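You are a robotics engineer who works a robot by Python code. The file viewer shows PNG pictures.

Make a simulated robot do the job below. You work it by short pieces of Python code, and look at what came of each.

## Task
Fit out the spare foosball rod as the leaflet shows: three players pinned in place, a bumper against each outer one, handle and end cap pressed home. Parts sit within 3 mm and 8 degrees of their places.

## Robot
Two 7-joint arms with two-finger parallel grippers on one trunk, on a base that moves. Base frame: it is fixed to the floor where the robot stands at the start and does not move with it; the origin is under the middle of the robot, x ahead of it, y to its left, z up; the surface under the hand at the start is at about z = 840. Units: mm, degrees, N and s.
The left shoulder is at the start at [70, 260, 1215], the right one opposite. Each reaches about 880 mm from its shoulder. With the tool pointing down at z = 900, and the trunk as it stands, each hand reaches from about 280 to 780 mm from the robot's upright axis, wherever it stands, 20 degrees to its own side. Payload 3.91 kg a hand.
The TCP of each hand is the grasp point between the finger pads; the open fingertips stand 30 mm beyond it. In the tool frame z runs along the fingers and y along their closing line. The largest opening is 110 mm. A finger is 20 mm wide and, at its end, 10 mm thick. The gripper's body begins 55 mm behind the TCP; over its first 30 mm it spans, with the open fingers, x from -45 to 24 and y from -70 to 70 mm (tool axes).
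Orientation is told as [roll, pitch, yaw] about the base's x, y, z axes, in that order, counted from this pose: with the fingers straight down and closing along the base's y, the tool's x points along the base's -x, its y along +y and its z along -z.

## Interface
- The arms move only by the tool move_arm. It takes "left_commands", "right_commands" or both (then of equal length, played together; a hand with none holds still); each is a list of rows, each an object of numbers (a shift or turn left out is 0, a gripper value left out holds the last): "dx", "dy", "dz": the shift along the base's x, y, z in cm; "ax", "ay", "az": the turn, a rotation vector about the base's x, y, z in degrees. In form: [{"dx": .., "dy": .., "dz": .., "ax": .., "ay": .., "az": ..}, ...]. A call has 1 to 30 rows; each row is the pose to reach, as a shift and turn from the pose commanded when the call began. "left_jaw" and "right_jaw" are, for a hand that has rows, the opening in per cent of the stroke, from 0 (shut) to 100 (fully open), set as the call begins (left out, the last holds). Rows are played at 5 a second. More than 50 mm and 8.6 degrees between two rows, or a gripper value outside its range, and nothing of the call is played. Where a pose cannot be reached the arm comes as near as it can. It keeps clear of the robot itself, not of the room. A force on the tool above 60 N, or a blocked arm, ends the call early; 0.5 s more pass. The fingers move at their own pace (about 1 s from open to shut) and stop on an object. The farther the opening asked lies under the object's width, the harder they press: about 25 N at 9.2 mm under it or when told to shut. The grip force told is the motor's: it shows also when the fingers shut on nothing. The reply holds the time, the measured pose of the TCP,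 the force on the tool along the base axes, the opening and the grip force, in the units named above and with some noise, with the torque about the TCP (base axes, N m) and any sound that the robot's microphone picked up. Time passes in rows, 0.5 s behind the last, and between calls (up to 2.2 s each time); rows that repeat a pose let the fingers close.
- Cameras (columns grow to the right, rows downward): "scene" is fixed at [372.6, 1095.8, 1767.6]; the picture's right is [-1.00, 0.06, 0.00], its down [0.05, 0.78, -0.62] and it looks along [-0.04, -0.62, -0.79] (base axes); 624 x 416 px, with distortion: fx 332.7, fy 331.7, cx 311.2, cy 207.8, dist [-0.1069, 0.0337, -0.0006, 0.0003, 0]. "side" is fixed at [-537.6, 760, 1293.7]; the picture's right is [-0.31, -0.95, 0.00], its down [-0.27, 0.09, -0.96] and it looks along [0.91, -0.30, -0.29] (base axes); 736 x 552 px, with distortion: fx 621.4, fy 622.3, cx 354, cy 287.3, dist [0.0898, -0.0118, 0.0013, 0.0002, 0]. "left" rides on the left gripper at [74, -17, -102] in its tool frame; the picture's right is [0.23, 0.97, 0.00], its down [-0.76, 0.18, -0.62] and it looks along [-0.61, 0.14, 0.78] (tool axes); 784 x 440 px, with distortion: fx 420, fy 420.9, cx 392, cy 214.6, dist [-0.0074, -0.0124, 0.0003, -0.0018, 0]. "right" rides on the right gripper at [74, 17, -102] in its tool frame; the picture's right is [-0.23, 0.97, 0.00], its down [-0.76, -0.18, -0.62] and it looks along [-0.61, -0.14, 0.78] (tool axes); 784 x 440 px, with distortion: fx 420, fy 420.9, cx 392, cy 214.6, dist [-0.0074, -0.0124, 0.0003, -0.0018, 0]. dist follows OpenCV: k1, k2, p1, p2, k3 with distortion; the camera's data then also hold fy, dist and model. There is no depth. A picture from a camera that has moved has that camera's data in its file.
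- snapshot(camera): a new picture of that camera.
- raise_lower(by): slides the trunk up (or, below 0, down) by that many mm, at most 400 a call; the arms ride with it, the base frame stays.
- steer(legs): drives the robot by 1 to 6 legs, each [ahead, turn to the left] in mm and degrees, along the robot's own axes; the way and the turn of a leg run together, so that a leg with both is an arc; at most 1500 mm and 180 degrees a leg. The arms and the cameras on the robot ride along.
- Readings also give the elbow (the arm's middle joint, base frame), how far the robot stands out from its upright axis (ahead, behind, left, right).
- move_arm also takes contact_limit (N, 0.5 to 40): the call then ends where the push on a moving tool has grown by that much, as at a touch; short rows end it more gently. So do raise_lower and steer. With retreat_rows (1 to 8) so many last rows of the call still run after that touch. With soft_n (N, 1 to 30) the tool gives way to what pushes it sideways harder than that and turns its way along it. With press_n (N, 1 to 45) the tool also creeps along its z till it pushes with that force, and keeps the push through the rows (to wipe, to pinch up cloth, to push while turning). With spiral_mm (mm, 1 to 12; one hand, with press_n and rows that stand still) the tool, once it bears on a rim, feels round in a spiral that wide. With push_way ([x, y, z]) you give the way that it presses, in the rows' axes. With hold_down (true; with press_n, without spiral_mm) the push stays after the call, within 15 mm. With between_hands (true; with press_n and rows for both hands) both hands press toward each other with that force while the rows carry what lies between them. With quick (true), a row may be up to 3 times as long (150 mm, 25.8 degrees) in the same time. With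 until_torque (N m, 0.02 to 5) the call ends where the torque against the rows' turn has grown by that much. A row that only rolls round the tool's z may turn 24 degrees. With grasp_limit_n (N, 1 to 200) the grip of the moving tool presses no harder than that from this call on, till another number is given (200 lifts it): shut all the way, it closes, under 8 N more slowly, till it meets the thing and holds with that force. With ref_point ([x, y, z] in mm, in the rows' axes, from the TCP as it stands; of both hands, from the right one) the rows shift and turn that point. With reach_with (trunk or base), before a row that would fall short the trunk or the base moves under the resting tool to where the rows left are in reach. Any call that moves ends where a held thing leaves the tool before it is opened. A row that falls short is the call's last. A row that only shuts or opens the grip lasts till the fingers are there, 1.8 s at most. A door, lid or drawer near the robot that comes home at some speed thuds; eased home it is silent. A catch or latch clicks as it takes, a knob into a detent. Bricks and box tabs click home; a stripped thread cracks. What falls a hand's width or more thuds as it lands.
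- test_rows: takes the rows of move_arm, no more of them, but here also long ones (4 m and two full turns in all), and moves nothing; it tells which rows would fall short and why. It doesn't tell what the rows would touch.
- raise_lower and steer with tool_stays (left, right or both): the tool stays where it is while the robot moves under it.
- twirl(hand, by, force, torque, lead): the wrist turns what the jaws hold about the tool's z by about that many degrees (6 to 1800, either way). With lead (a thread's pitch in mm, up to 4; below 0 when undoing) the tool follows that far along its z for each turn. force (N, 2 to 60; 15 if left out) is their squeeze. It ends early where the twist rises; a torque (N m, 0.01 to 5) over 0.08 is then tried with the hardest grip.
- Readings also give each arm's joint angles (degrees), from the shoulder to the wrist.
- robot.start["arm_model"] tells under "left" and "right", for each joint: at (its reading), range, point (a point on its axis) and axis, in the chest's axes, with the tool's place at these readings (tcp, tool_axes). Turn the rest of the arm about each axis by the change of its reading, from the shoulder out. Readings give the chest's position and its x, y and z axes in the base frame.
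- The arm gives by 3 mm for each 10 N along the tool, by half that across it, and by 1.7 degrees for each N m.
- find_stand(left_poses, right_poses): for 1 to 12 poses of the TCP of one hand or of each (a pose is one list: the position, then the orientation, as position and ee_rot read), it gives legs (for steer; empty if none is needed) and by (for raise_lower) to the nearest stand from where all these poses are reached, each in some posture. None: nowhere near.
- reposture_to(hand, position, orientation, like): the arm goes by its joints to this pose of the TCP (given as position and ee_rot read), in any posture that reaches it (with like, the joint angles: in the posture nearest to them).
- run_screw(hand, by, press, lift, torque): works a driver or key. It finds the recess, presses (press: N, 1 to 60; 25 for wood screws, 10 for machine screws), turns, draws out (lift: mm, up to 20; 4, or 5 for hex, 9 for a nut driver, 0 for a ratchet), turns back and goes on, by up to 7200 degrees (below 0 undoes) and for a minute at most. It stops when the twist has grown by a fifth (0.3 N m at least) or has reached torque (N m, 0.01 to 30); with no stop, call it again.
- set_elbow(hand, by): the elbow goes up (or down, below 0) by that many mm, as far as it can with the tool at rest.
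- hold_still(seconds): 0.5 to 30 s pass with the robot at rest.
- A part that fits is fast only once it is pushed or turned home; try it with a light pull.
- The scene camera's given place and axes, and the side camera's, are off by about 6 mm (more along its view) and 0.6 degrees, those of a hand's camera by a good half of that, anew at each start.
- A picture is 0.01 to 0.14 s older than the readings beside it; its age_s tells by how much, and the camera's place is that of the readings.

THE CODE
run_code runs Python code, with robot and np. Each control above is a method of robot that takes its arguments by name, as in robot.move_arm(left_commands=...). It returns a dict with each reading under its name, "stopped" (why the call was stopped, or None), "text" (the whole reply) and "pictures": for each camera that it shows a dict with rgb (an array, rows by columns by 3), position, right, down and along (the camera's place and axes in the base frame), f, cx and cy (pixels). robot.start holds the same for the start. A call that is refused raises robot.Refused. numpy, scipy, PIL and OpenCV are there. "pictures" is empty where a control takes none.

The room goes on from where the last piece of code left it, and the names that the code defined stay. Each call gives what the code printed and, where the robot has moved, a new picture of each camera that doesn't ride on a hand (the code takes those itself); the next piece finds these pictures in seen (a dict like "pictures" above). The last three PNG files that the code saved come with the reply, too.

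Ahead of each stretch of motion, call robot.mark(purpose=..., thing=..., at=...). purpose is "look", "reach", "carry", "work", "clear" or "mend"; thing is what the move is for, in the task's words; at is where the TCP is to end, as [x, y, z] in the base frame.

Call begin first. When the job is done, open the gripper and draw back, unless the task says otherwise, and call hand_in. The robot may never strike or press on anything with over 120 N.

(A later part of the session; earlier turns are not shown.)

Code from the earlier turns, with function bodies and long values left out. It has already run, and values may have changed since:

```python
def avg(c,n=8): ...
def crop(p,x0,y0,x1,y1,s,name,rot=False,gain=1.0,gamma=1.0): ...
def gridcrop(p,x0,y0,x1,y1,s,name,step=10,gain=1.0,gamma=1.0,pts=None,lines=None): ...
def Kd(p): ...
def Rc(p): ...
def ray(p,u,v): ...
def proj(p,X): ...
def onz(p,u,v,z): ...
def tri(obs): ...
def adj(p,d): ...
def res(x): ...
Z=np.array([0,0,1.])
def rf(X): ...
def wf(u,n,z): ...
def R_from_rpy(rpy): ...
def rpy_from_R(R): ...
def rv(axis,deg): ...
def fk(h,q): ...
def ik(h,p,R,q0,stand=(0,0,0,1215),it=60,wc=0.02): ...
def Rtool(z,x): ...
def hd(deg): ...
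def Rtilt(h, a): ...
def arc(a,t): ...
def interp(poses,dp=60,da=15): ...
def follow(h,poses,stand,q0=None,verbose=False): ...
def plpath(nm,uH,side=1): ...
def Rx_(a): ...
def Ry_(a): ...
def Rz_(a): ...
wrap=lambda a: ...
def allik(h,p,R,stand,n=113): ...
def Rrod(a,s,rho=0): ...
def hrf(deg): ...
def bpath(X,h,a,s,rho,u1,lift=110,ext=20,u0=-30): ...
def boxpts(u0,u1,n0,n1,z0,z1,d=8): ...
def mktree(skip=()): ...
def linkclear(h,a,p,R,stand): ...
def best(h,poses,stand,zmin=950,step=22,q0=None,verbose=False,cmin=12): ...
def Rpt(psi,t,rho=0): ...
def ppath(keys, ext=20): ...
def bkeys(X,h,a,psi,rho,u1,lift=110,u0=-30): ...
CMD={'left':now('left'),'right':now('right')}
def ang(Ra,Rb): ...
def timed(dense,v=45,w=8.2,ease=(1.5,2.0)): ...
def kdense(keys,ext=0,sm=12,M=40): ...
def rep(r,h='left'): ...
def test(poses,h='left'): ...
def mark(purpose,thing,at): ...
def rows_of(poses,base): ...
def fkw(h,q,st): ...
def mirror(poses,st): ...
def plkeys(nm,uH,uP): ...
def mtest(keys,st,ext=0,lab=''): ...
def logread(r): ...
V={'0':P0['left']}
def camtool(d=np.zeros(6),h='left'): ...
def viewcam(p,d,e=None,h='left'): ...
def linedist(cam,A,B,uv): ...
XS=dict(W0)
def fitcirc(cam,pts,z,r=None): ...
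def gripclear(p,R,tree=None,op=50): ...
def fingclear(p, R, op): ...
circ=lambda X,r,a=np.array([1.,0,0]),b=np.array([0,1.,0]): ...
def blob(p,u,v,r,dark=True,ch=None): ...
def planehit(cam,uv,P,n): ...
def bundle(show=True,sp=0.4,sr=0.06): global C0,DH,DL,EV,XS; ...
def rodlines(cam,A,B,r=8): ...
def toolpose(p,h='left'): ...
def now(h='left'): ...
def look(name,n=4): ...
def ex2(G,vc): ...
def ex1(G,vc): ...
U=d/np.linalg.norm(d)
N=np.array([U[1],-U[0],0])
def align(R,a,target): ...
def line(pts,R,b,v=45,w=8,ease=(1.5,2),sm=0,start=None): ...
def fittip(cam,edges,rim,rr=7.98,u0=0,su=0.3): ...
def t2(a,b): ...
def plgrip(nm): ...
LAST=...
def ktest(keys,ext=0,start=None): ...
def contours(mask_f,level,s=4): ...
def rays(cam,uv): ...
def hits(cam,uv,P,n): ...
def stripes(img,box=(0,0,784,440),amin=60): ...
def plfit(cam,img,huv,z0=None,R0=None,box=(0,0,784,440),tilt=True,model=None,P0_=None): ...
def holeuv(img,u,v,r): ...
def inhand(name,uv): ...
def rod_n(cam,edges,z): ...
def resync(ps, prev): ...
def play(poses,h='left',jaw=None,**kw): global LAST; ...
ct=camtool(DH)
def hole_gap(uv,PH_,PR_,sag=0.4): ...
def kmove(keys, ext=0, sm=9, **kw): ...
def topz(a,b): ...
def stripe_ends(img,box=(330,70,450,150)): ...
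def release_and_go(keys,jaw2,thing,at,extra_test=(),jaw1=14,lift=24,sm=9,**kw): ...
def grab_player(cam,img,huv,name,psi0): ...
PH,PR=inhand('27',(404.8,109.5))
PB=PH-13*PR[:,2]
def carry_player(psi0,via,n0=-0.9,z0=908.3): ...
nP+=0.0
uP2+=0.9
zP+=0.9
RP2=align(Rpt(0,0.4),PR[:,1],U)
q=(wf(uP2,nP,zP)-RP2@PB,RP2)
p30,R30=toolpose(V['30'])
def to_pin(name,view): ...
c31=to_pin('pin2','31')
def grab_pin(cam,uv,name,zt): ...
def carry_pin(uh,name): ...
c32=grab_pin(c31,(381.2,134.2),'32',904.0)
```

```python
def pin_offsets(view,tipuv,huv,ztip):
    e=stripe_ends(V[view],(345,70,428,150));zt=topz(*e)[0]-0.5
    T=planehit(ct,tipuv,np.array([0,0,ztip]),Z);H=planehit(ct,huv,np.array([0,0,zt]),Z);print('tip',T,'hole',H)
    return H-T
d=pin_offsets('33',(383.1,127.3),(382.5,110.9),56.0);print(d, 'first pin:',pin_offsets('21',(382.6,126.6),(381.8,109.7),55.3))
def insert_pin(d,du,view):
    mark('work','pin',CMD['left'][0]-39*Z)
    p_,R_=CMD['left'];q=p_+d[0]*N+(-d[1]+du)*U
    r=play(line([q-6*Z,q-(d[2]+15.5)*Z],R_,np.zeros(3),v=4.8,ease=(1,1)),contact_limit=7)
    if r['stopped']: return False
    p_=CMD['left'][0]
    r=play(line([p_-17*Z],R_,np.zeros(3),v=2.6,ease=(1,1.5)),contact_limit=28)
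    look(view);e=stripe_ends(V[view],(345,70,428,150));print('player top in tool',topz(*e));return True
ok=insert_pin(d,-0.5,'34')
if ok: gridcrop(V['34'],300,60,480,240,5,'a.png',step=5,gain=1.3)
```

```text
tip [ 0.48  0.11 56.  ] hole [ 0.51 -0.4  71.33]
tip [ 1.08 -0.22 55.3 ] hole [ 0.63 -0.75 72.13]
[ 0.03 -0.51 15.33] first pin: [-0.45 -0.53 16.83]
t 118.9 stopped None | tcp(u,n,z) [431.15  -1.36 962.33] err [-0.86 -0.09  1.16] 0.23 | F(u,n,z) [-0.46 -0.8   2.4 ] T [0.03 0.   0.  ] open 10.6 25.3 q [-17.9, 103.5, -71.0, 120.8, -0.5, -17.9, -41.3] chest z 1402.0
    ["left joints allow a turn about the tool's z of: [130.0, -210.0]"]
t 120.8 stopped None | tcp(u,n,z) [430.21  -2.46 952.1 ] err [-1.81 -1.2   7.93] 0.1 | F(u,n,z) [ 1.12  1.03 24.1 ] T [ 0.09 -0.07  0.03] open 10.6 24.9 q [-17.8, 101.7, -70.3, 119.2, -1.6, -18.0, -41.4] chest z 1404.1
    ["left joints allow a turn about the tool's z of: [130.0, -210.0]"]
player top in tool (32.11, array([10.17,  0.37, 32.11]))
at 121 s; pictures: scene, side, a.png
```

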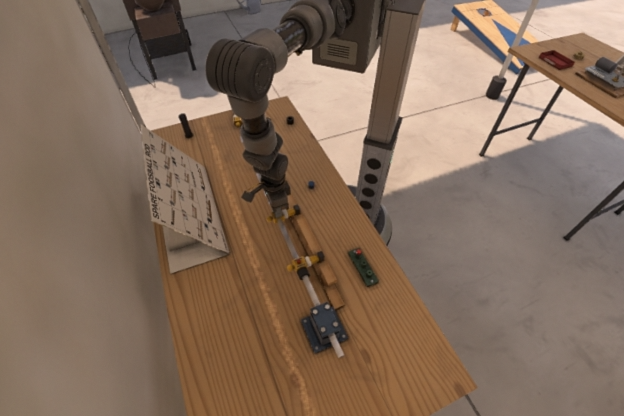

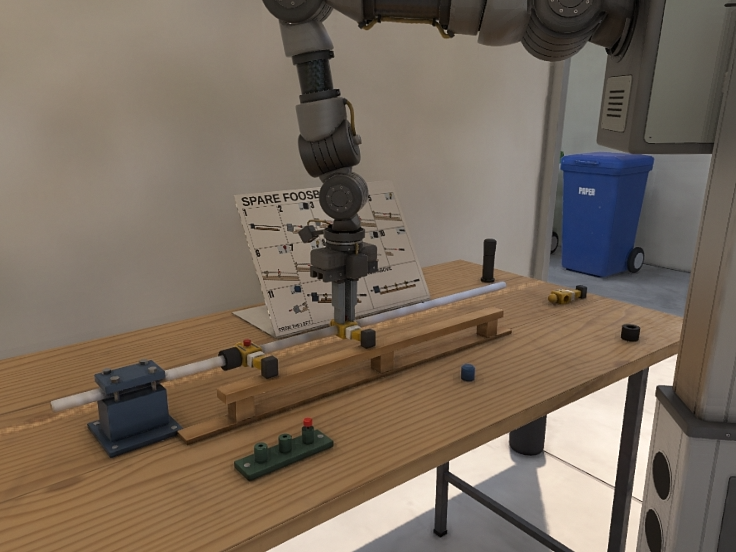

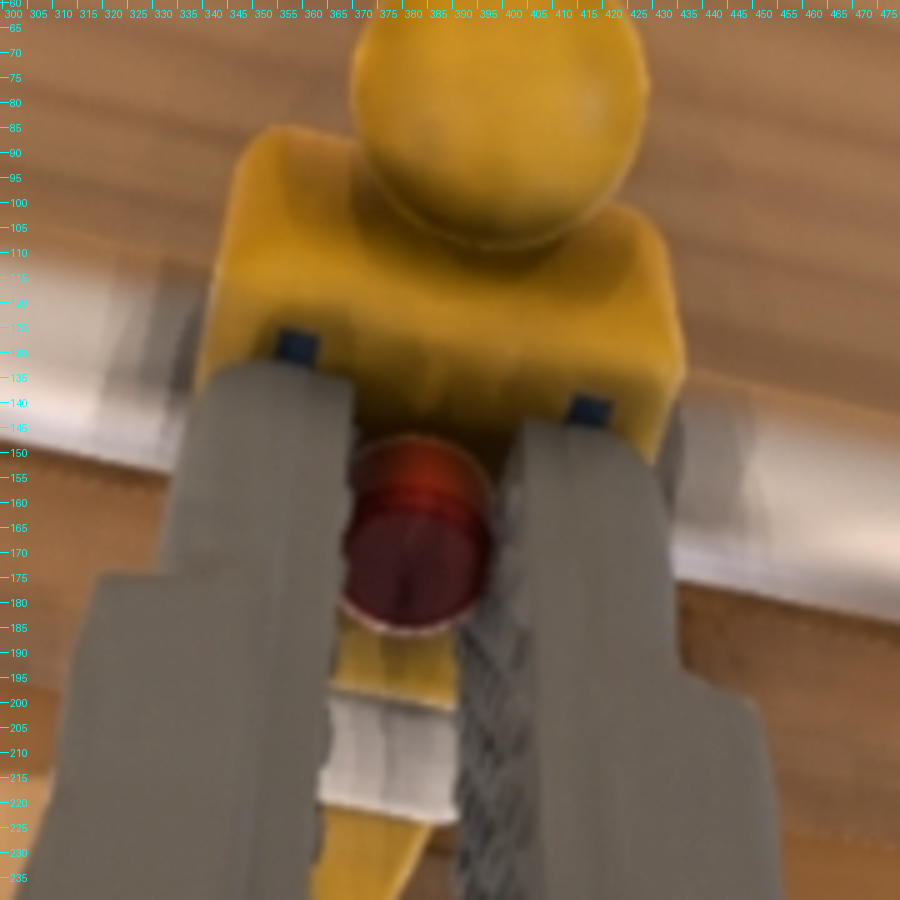

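```python
p_,R_=CMD['left'];q=p_+8.3*Z
r=play([(p_+5*Z,R_),(q,R_)])
r=play([(q,R_),(q+5*Z,R_),(q+11.5*Z,R_)],jaw=14.5)
r=play([CMD['left']],jaw=0)
sdA=avg('side',10);cA=look('35');eA=stripe_ends(V['35'],(345,70,428,150));print(eA,topz(*eA))
gridcrop(V['35'],300,60,480,240,5,'a.png',step=5,gain=1.3);gridcrop(sdA,325,300,365,335,24,'b.png',step=5,gain=1.5)
```

```text
t 121.7 stopped None | tcp(u,n,z) [430.31  -1.63 952.75] err [-1.71 -0.36  0.28] 0.16 | F(u,n,z) [ 0.3  -0.85  0.3 ] T [0.06 0.02 0.04] open 10.6 25.1 q [-17.8, 101.8, -70.4, 119.6, -1.5, -18.4, -41.4] chest z 1402.8
    ["left joints allow a turn about the tool's z of: [130.0, -210.0]"]
t 122.8 stopped None | tcp(u,n,z) [429.79  -0.6  965.18] err [-2.22  0.67  1.21] 0.17 | F(u,n,z) [-0.17  0.47 -0.7 ] T [ 0.01  0.03 -0.01] open 14.6 0.1 q [-17.8, 103.8, -71.1, 121.2, -0.5, -18.0, -41.2] chest z 1403.0
    ["left joints allow a turn about the tool's z of: [130.0, -210.0]"]
t 123.4 stopped None | tcp(u,n,z) [429.87  -0.25 965.  ] err [-2.14  1.02  1.03] 0.18 | F(u,n,z) [-0.29  0.22  1.  ] T [-0.03  0.01  0.01] open 0.0 19.7 q [-17.8, 103.8, -71.1, 121.2, -0.6, -17.9, -41.1] chest z 1403.0
    ["left joints allow a turn about the tool's z of: [130.0, -210.0]"]
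[array([359.72, 112.31]), array([414.41, 125.15])] (44.51, array([ 9.89, -0.23, 44.51]))
at 123 s; pictures: scene, side, a.png, b.png
```

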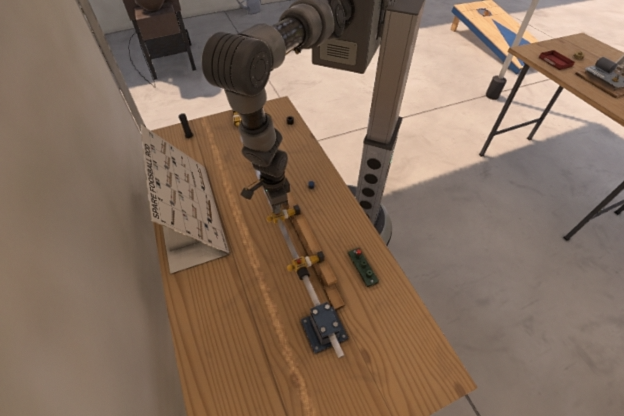

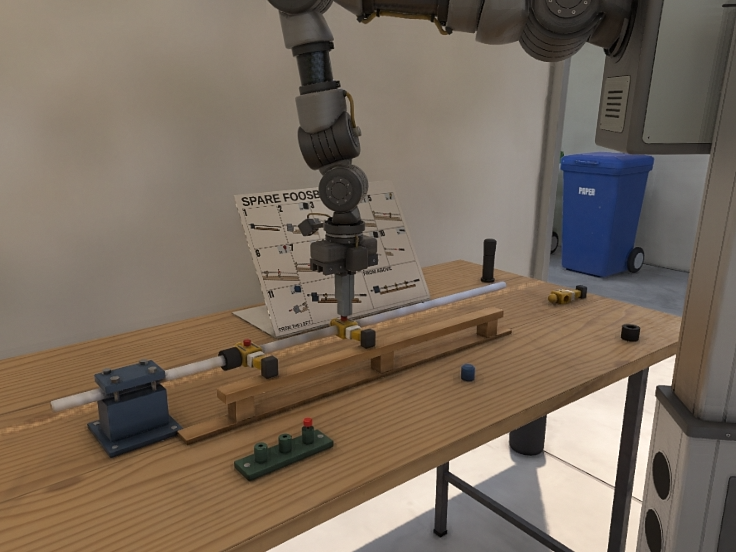

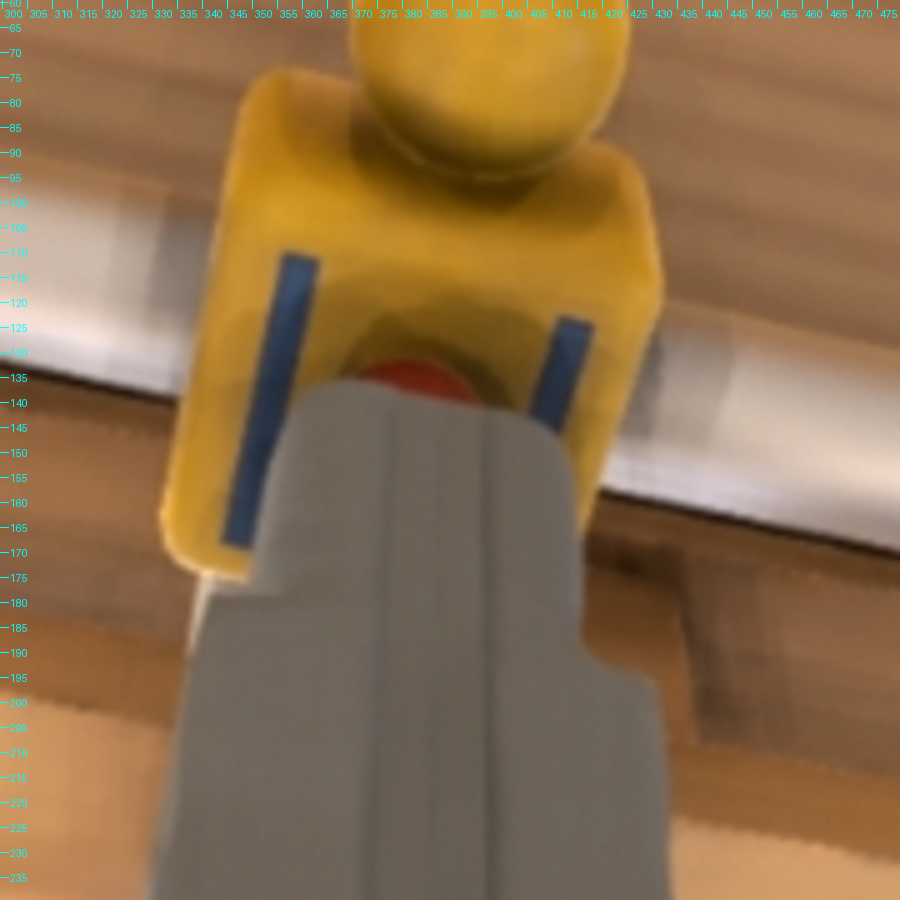

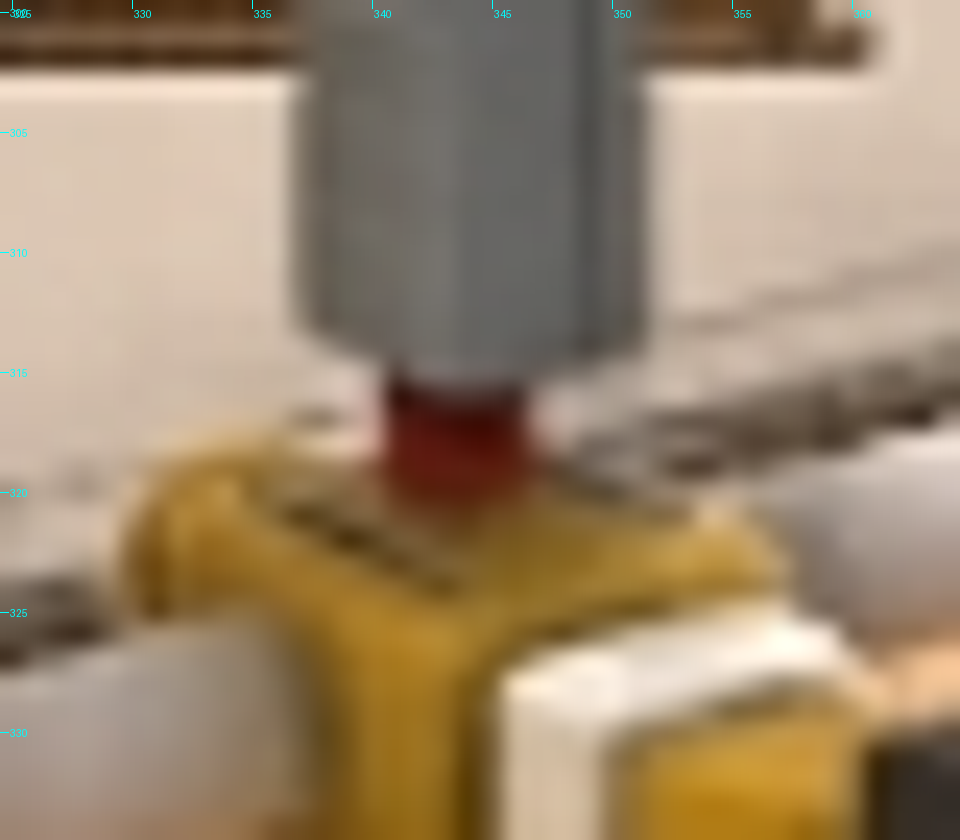

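```python
p_,R_=CMD['left']
r=play(line([p_-12.5*Z],R_,np.zeros(3),v=2.6,ease=(1,1.5)),contact_limit=30)
sdB=avg('side',10);cB=look('36');eB=stripe_ends(V['36'],(345,70,428,150));print(eB,topz(*eB))
gridcrop(V['36'],300,60,480,240,5,'a.png',step=5,gain=1.3);gridcrop(sdB,325,300,365,335,24,'b.png',step=5,gain=1.5)
```

```text
t 124.8 stopped None | tcp(u,n,z) [430.61  -1.18 959.7 ] err [-1.41  0.09  8.23] 0.23 | F(u,n,z) [ 0.19  0.07 24.5 ] T [-0.03 -0.    0.  ] open 0.0 19.7 q [-17.8, 102.8, -70.9, 120.2, -0.7, -18.1, -41.4] chest z 1402.9
    ["left joints allow a turn about the tool's z of: [130.0, -210.0]", 'heard: snap']
[array([360.75, 115.55]), array([416.77, 128.72])] (40.16, array([10.77,  0.24, 40.16]))
at 125 s; pictures: scene, side, a.png, b.png
```

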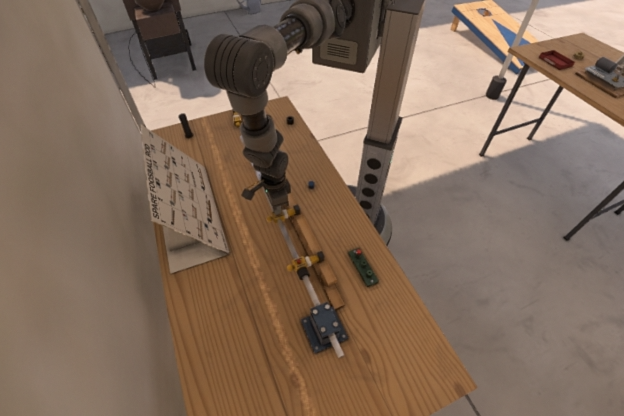

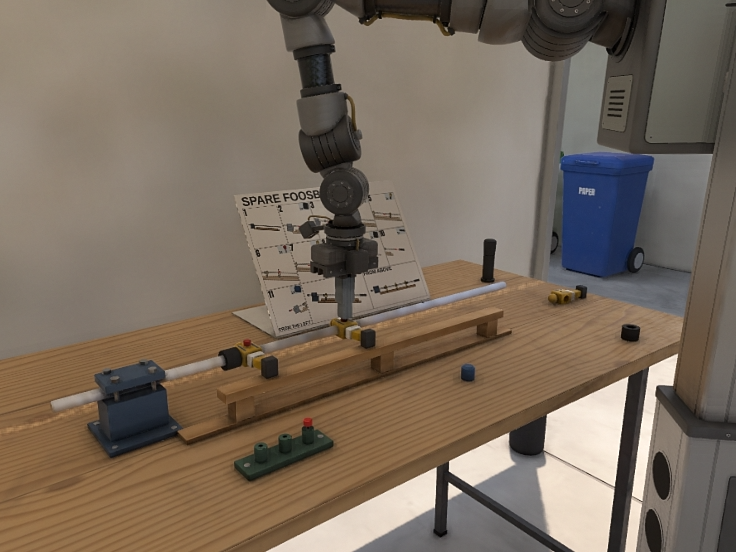

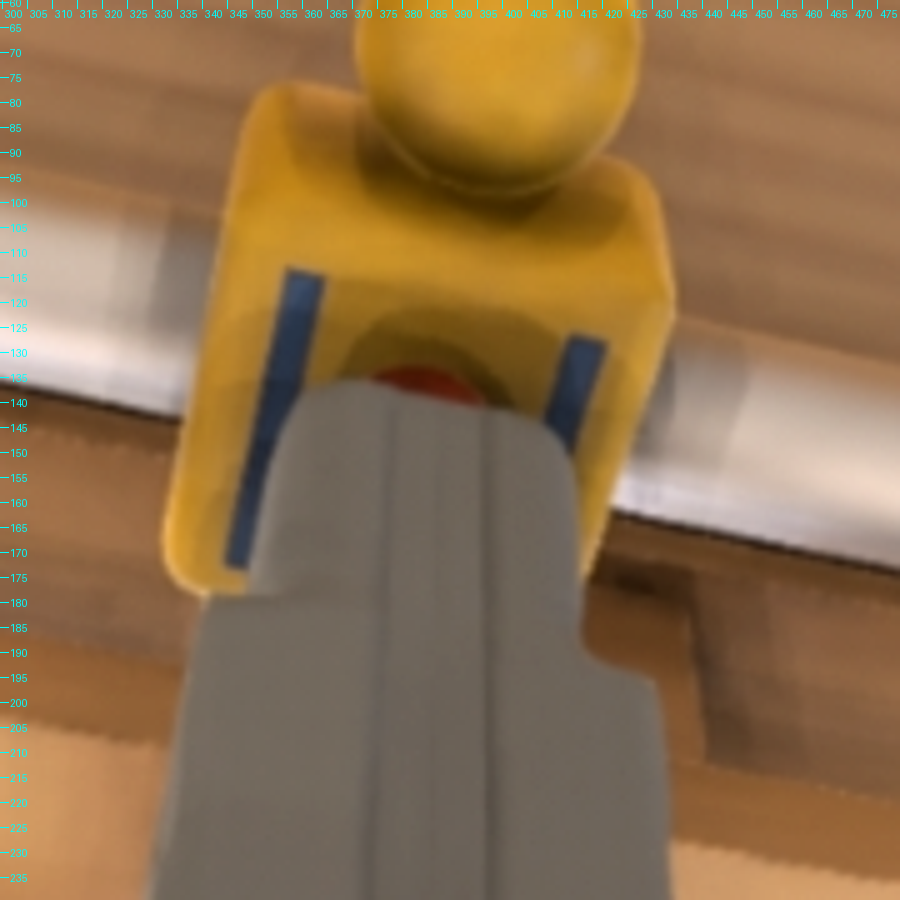

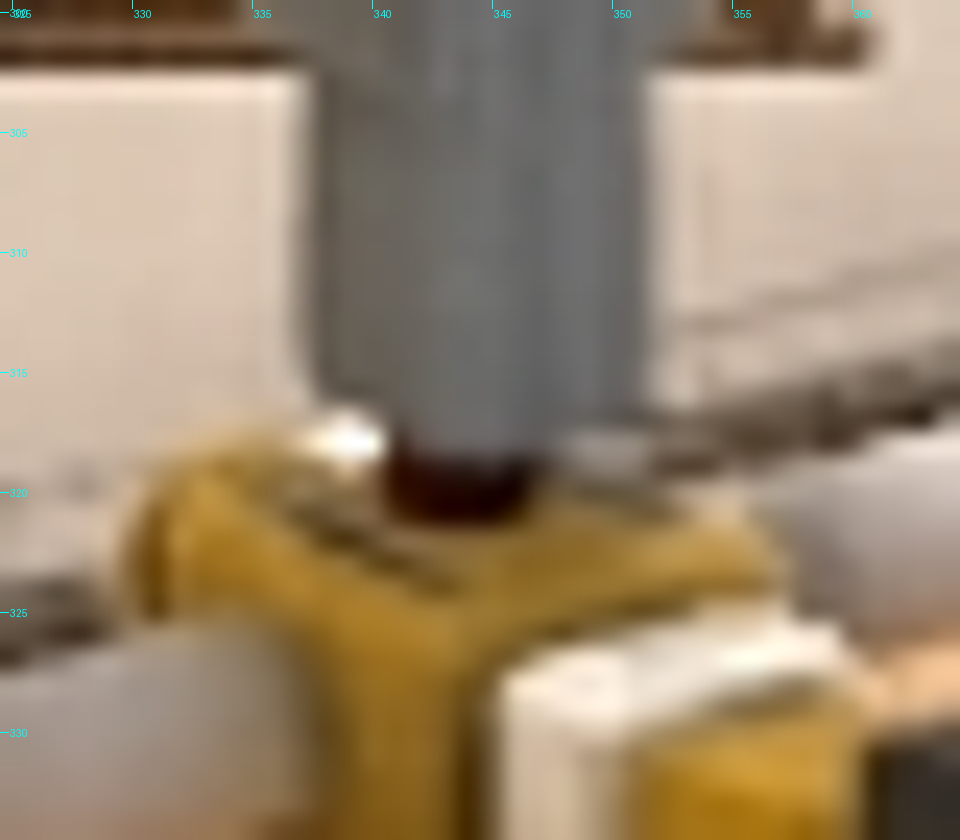

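```python
import inspect
names=['rf','wf','Rpt','align','now','rep','play','test','ktest','mark','timed','kdense','kmove','line','look','avg','gridcrop','plgrip','grab_player','inhand','carry_player','hole_gap','to_pin','grab_pin','carry_pin','pin_offsets','insert_pin','release_and_go','best','ppath','bkeys']
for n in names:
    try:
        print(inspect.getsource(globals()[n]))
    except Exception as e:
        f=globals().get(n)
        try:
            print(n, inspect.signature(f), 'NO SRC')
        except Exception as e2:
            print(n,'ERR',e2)
print(rf(CMD['left'][0]))
print({k:np.round(rf(v),1) for k,v in XS.items()})
```

```text
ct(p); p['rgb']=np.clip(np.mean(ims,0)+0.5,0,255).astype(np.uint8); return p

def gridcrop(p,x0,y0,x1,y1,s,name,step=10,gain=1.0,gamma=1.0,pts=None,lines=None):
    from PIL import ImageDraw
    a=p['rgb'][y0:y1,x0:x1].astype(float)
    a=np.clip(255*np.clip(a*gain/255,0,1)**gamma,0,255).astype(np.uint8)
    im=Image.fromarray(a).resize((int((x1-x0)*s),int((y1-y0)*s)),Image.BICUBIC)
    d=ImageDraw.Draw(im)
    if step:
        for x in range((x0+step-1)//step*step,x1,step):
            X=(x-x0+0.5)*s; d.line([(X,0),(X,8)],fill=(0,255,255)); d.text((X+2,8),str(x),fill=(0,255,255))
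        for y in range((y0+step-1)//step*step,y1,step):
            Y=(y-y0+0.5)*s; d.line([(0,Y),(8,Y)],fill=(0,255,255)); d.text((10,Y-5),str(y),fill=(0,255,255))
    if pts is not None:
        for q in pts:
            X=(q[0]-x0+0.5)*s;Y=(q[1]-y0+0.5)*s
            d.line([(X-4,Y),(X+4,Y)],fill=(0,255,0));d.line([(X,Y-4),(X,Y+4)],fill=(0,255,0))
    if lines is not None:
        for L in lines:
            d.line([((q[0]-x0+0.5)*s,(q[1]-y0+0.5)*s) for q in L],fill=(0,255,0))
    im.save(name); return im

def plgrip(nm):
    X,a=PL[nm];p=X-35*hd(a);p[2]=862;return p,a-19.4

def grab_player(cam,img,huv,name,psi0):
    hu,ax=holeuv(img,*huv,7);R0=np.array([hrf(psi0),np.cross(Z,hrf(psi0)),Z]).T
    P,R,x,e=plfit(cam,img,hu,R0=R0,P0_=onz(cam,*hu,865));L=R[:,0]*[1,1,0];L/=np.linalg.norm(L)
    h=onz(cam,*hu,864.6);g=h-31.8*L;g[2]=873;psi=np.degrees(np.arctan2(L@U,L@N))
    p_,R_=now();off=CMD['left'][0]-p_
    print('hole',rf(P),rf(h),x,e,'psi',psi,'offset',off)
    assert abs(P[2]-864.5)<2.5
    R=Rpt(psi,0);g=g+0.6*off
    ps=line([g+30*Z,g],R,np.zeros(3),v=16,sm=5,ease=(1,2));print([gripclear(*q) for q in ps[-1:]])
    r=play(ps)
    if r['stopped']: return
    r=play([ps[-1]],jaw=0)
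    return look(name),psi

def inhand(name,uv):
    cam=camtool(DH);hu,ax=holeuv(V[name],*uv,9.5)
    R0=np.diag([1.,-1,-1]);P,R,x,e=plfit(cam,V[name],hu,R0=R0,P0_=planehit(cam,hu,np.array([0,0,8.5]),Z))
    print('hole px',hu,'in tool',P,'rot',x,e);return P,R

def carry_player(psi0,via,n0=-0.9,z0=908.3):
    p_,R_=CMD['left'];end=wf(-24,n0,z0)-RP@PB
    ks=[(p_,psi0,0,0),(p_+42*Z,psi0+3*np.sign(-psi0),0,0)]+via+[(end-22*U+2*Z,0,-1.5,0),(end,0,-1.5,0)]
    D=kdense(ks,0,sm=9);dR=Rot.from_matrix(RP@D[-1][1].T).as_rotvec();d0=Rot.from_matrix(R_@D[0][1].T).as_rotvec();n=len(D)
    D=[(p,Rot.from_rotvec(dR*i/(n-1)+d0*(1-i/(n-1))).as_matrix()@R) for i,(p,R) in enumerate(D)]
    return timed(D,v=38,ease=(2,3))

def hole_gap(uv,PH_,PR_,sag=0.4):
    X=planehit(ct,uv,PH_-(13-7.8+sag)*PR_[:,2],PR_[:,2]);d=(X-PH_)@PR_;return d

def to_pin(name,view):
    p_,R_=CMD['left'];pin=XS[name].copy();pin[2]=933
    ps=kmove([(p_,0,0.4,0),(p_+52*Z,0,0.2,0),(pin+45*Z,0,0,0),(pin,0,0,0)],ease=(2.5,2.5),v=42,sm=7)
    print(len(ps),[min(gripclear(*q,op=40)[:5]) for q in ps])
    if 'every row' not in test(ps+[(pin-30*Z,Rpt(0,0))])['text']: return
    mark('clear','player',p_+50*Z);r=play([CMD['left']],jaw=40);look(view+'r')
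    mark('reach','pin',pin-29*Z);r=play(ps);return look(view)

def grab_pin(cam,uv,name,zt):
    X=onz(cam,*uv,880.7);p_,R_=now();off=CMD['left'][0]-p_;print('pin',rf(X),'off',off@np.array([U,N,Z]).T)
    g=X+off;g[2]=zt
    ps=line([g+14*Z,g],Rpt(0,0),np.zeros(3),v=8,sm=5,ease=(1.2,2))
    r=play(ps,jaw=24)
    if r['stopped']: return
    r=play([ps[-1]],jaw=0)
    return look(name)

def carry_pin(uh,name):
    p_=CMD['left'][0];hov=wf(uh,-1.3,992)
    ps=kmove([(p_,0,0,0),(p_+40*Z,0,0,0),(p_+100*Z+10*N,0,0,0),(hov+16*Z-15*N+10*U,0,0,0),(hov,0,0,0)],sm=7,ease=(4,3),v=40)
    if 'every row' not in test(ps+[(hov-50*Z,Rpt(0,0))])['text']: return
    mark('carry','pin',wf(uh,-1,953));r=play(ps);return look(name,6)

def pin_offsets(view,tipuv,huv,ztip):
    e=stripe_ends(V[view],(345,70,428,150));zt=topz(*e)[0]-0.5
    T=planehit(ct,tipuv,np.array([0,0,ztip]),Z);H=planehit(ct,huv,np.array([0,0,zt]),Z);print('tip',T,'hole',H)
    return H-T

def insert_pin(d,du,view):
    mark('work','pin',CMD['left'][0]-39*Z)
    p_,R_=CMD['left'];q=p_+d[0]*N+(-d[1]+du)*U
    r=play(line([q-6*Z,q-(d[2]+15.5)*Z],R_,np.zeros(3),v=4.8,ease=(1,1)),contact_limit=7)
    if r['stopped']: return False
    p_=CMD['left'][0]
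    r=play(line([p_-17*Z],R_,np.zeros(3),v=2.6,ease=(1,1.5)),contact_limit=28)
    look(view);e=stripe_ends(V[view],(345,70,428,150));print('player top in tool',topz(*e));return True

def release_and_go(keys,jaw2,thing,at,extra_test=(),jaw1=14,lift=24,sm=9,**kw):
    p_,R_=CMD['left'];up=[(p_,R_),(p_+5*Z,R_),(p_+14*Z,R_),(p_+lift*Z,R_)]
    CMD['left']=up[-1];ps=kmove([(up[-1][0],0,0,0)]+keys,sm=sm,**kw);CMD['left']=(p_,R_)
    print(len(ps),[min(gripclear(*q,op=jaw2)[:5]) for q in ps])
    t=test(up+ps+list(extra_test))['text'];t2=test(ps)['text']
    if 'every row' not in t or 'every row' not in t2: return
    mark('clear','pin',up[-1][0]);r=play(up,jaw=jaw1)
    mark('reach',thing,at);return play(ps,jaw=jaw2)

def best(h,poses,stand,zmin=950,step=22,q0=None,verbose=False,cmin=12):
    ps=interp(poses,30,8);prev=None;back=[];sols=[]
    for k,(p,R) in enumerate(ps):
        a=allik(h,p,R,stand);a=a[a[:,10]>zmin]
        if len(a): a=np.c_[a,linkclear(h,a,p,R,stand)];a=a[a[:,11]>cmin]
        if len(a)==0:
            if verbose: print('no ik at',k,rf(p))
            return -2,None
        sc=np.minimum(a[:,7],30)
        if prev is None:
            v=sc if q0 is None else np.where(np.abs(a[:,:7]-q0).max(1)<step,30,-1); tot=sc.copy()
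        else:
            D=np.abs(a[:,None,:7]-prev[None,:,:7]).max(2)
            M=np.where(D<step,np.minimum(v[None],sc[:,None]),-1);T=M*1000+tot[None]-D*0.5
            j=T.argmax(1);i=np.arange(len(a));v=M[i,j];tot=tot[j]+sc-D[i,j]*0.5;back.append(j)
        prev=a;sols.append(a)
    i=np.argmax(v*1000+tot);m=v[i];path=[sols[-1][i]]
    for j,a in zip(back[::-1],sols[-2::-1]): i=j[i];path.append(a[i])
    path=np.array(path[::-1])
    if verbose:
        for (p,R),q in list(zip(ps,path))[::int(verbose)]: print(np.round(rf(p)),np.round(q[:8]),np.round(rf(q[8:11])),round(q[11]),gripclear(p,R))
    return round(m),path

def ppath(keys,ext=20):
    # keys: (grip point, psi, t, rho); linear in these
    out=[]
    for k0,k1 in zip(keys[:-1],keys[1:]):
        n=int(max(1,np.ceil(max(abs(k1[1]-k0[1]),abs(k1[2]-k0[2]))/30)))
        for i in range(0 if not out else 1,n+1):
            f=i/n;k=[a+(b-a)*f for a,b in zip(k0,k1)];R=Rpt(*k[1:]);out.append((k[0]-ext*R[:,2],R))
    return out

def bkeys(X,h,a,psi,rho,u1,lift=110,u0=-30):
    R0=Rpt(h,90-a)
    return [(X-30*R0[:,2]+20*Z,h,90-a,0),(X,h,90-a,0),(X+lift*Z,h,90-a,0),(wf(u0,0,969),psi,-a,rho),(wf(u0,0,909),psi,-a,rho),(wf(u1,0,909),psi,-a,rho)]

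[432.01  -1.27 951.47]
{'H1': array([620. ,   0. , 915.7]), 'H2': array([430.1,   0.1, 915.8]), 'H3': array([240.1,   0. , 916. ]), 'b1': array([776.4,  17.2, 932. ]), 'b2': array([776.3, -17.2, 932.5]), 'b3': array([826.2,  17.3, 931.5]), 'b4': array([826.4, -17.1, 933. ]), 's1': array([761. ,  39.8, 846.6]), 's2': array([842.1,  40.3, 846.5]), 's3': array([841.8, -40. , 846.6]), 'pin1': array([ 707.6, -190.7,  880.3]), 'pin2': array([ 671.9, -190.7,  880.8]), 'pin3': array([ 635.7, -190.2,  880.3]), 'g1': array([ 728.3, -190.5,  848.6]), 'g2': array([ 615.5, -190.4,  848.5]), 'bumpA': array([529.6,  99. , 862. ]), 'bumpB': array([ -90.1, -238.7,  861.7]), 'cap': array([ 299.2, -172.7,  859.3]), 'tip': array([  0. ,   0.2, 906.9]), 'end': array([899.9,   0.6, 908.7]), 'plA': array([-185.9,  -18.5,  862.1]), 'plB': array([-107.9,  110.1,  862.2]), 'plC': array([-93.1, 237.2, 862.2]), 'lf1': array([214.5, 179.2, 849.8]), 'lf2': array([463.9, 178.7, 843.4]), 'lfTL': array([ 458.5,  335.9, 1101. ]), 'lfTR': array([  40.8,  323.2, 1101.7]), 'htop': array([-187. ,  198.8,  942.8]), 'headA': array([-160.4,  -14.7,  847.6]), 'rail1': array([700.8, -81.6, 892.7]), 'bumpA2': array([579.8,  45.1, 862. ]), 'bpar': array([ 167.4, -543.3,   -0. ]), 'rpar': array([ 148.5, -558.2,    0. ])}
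at 125 s; pictures: none, as the robot has not moved
```

```python
p_,R_=CMD['left']
hov=wf(622.2,-1.6,967)
keys=[(p_,0,0,0),(wf(432,-1.3,982),0,0,0),(wf(470,-1.3,986),0,0,0),(wf(600,-1.5,986),0,0,0),(wf(622.2,-1.6,982),0,0,0),(hov,0,0,0)]
ps=kmove(keys,sm=9,v=38,ease=(3,3))
print(len(ps),[np.round(rf(q[0]),1) for q in ps])
gA,psA=plgrip('A');print(rf(gA),psA)
preA=gA.copy();preA[2]=925
preA=preA+(wf(-104.5,109.1,0)-XS['plB'])*[1,1,0]
print(rf(preA))
ktest([(wf(432,-1.3,982),0,0,0),(wf(622,-1.3,982),0,0,0),(wf(622,-1.3,952),0,0,0),(wf(622,-1.3,985),0,0,0),(wf(300,-1.3,985),0,0,0),(wf(0,-20,985),50,0,0),(preA+50*Z,81,0,0),(preA,81,0,0),(preA-52*Z,81,0,0)],0,(p_,0,0,0))
```

```text
10 [array([432. ,  -1.3, 956.9]), array([432.5,  -1.3, 973.3]), array([454.8,  -1.3, 984.4]), array([487.6,  -1.3, 985.8]), array([520.5,  -1.4, 986. ]), array([553.3,  -1.4, 986. ]), array([586.1,  -1.5, 985.7]), array([613.4,  -1.6, 983.5]), array([622.2,  -1.6, 972.5]), array([622.2,  -1.6, 967. ])]
[-220.48  -23.73  862.  ] 81.4
[-217.04  -24.74  925.  ]
[1, 3, 4, 5, 8, 11, 13, 14, 15] every row is in reach
at 125 s; pictures: scene, side
```

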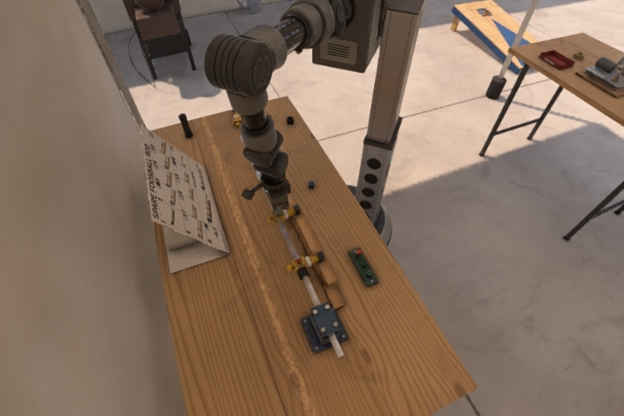

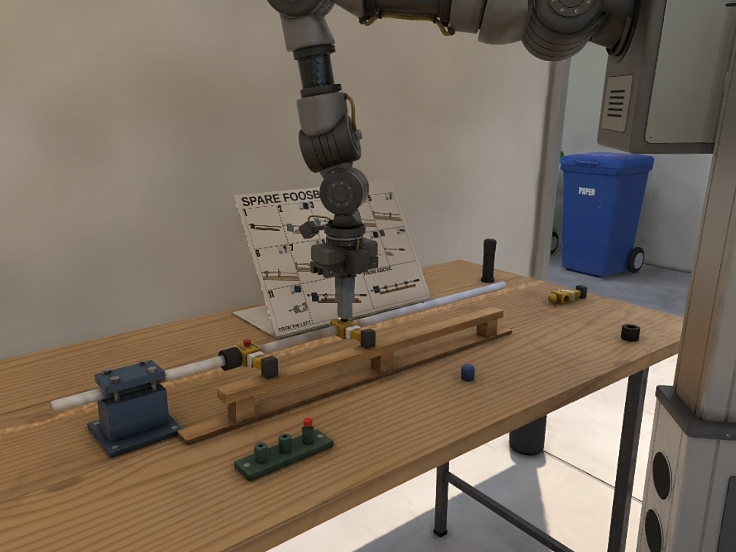

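```python
t=test(ps)['text']
if 'every row' in t:
    mark('reach','pin',hov);r=play(ps)
    cam=look('p1hov')
    gridcrop(V['p1hov'],290,40,510,240,4,'a.png',step=20,gamma=0.8)
```

```text
every row is in reach
t 127.2 stopped None | tcp(u,n,z) [621.52  -1.04 966.86] err [-0.68  0.56 -0.14] 0.25 | F(u,n,z) [-0.32  0.31 -0.3 ] T [-0.03  0.02  0.01] open 0.0 19.7 q [-21.4, 98.9, -98.4, 92.1, 30.0, 6.6, -43.6] chest z 1402.8
    ["left joints allow a turn about the tool's z of: [130.0, -220.0]"]
at 127 s; pictures: scene, side, a.png
```

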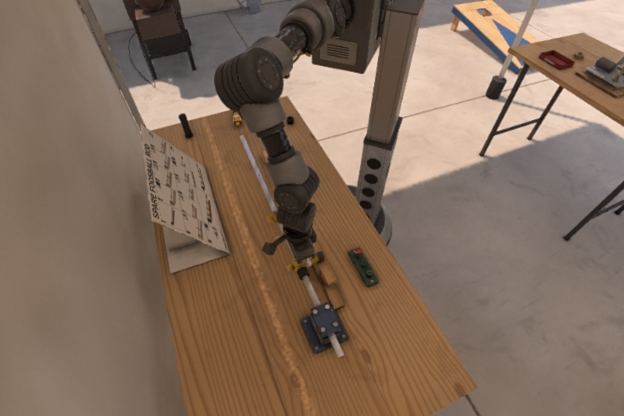

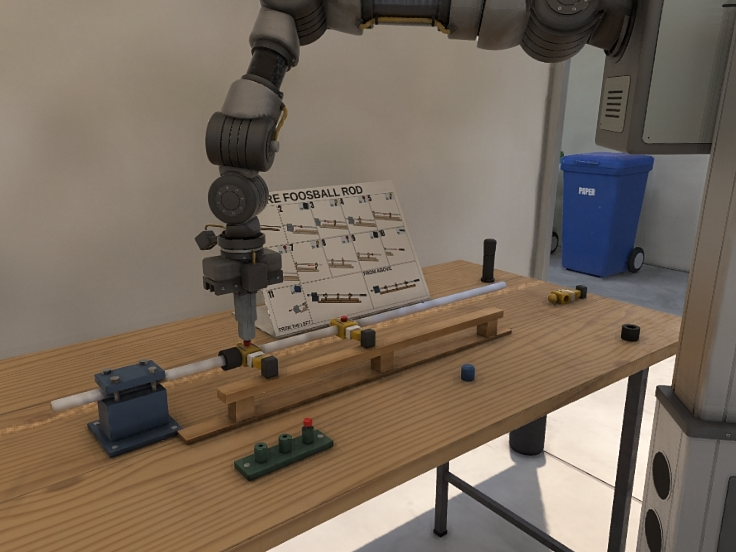

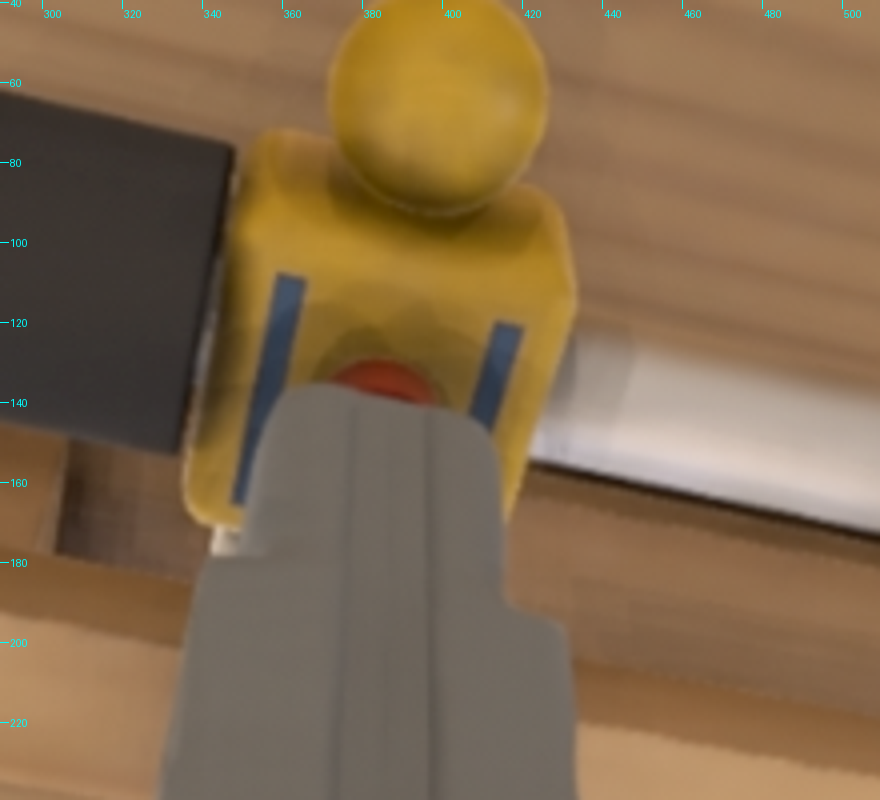

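```python
p_,R_=CMD['left']
mark('work','pin',p_-6*Z)
r=play(line([p_-14.0*Z],R_,np.zeros(3),v=2.6,ease=(1,1.5)),contact_limit=30)
cam=look('p1press')
gridcrop(V['p1press'],290,40,510,240,4,'a.png',step=20,gamma=0.8)
```

```text
t 128.8 stopped None | tcp(u,n,z) [620.89  -1.16 959.35] err [-1.31  0.44  6.35] 0.13 | F(u,n,z) [ 0.63  0.33 15.3 ] T [-0.05 -0.02  0.  ] open 0.0 19.7 q [-21.2, 97.7, -97.9, 91.0, 29.2, 6.2, -43.5] chest z 1402.7
    ["left joints allow a turn about the tool's z of: [130.0, -220.0]", 'heard: snap']
at 129 s; pictures: scene, side, a.png
```

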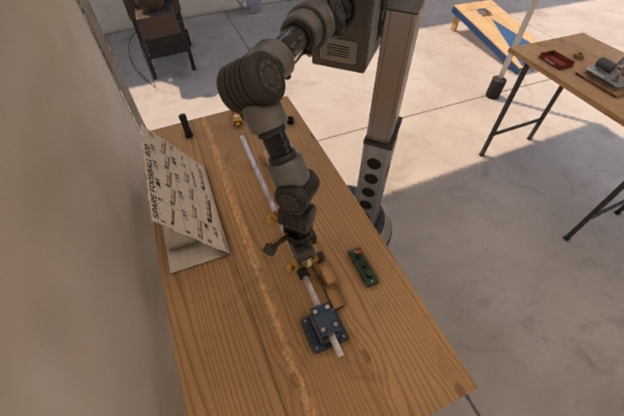

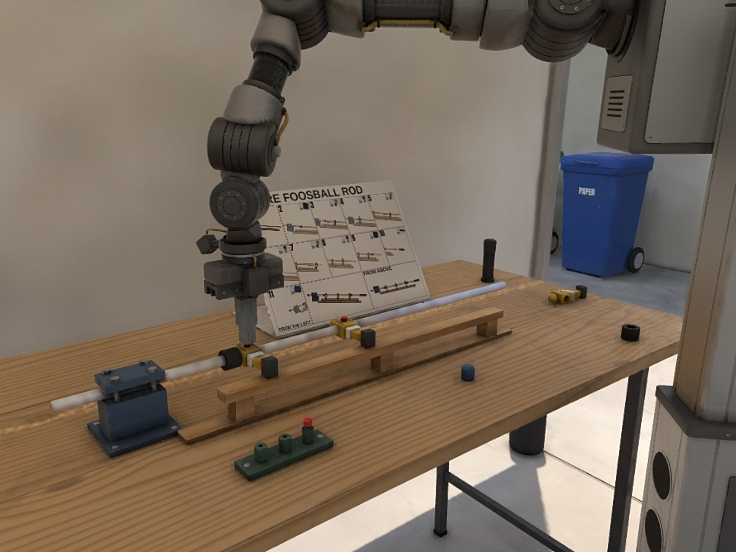

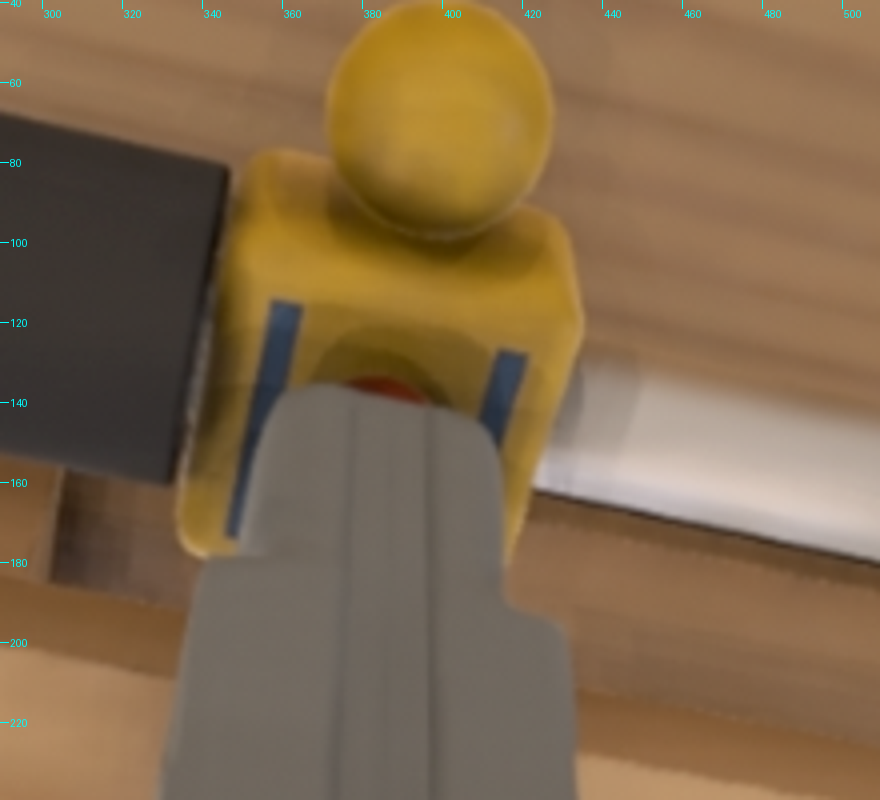

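```python
p_,R_=CMD['left']
keys=[(p_,0,0,0),(wf(621,-1.3,984),0,0,0),(wf(560,-1.3,985),0,0,0),(wf(250,-1.3,985),0,0,0),(wf(20,-12,985),30,0,0),(preA+45*Z+25*U,78,0,0),(preA,81.4,0,0)]
ps=kmove(keys,sm=9,v=48,ease=(3,3))
print(len(ps))
for q in ps: print(np.round(rf(q[0]),1),gripclear(*q,op=50))
R81=Rpt(81.4,0)
ext_=[(preA-52*Z,R81),(preA,R81),(wf(-140,-30,930),Rpt(40,0)),(wf(-50,-31,930),Rpt(0,0)),(wf(-25,-31,929),Rpt(0,0)),(wf(240,-31,929),Rpt(0,0))]
test(ps); test(ps[1::2]+[ps[-1]]+ext_)
```

```text
23
[621.9  -1.5 960.8] [98, 129, 154, 143, 14, 175]
[614.9  -1.3 981.7] [119, 149, 175, 163, 35, 196]
[576.1  -1.3 984.7] [122, 152, 178, 166, 38, 199]
[529.2  -1.3 984.9] [122, 153, 178, 166, 38, 199]
[482.3  -1.3 985. ] [122, 153, 178, 166, 38, 199]
[435.4  -1.3 985. ] [122, 153, 178, 166, 38, 199]
[388.5  -1.3 985. ] [122, 153, 178, 166, 38, 199]
[341.6  -1.4 985. ] [122, 153, 178, 166, 38, 199]
[294.7  -1.7 985. ] [122, 153, 178, 166, 38, 199]
[247.8  -2.5 985. ] [122, 153, 178, 165, 38, 199]
[200.9  -3.9 985. ] [122, 152, 178, 164, 38, 199]
[154.1  -5.8 985. ] [122, 152, 178, 163, 38, 199]
[107.2  -8.  984.9] [122, 152, 178, 161, 38, 199]
[ 60.4 -10.2 984.6] [122, 151, 178, 159, 38, 199]
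[ 14.  -12.6 983.4] [120, 151, 176, 157, 36, 197]
[-26.7 -14.9 981.4] [119, 156, 174, 154, 39, 195]
[-63.6 -17.  979. ] [121, 166, 173, 152, 57, 193]
[-99.3 -19.2 976.5] [133, 183, 178, 149, 87, 190]
[-134.9  -21.3  973.4] [153, 207, 190, 151, 122, 187]
[-170.8  -23.4  968.3] [172, 214, 208, 160, 159, 182]
[-201.3  -24.7  952. ] [167, 206, 204, 164, 167, 166]
[-213.2  -24.7  931.8] [161, 199, 193, 158, 167, 146]
[-217.   -24.7  925. ] [160, 198, 190, 157, 167, 139]
every row is in reach
every row is in reach
at 129 s; pictures: scene, side
```

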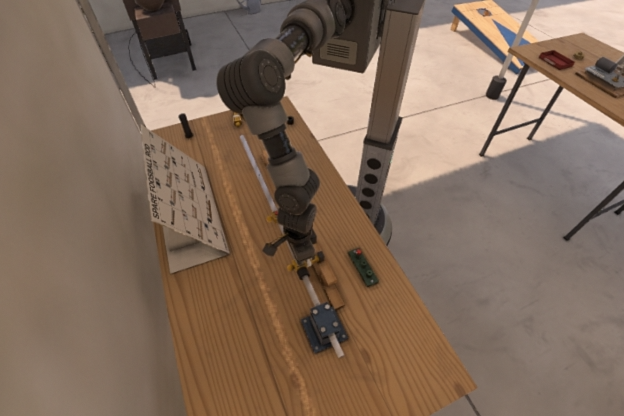

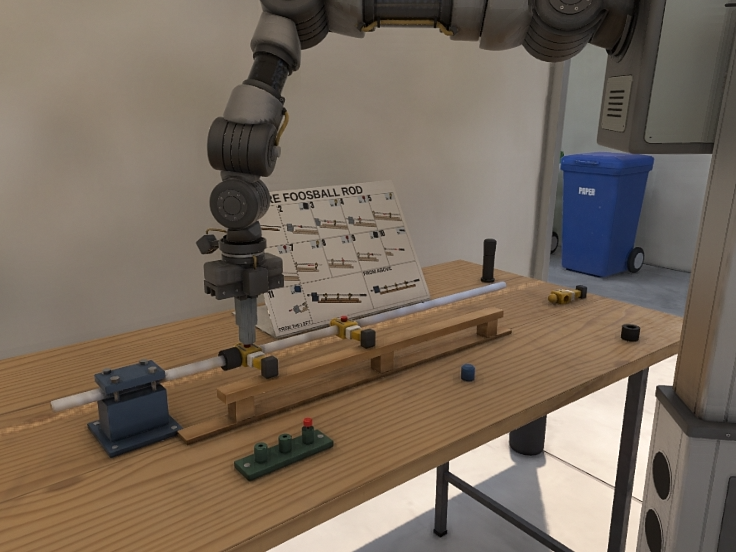

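```python
p_,R_=CMD['left']
up=[(p_+7*Z,R_),(p_+19*Z,R_),(p_+28*Z,R_)]
CMD['left']=up[-1]
keys=[(up[-1][0],0,0,0),(wf(560,-1.3,985),0,0,0),(wf(250,-1.3,985),0,0,0),(wf(20,-12,985),30,0,0),(preA+45*Z+25*U,78,0,0),(preA,81.4,0,0)]
ps=kmove(keys,sm=9,v=48,ease=(2.5,3));CMD['left']=(p_,R_)
if 'every row' in test(up+ps)['text']:
    mark('clear','pin',up[-1][0]);r=play(up)
    mark('reach','player',preA-52*Z);r=play(ps,jaw=50)
    cam=look('plA_pre')
    gridcrop(V['plA_pre'],260,20,540,260,3.5,'a.png',step=20,gamma=0.8)
```

```text
every row is in reach
t 129.9 stopped None | tcp(u,n,z) [621.26  -2.46 981.75] err [-0.94 -0.86  0.75] 0.18 | F(u,n,z) [ 0.25  0.19 -0.7 ] T [-0.01  0.03  0.04] open 0.0 19.7 q [-22.0, 100.8, -99.2, 93.9, 31.3, 6.7, -43.7] chest z 1403.8
    ["left joints allow a turn about the tool's z of: [130.0, -220.0]"]
t 135.2 stopped None | tcp(u,n,z) [-216.83  -26.13  924.96] err [ 0.21 -1.39 -0.04] 0.2 | F(u,n,z) [ 0.29 -0.22 -0.8 ] T [0.01 0.   0.03] open 50.1 0.0 q [72.7, 7.1, -105.2, 69.5, -67.9, -10.3, 98.4] chest z 1402.3
    ["left joints allow a turn about the tool's z of: [290.0, -80.0]"]
at 135 s; pictures: scene, side, a.png
```

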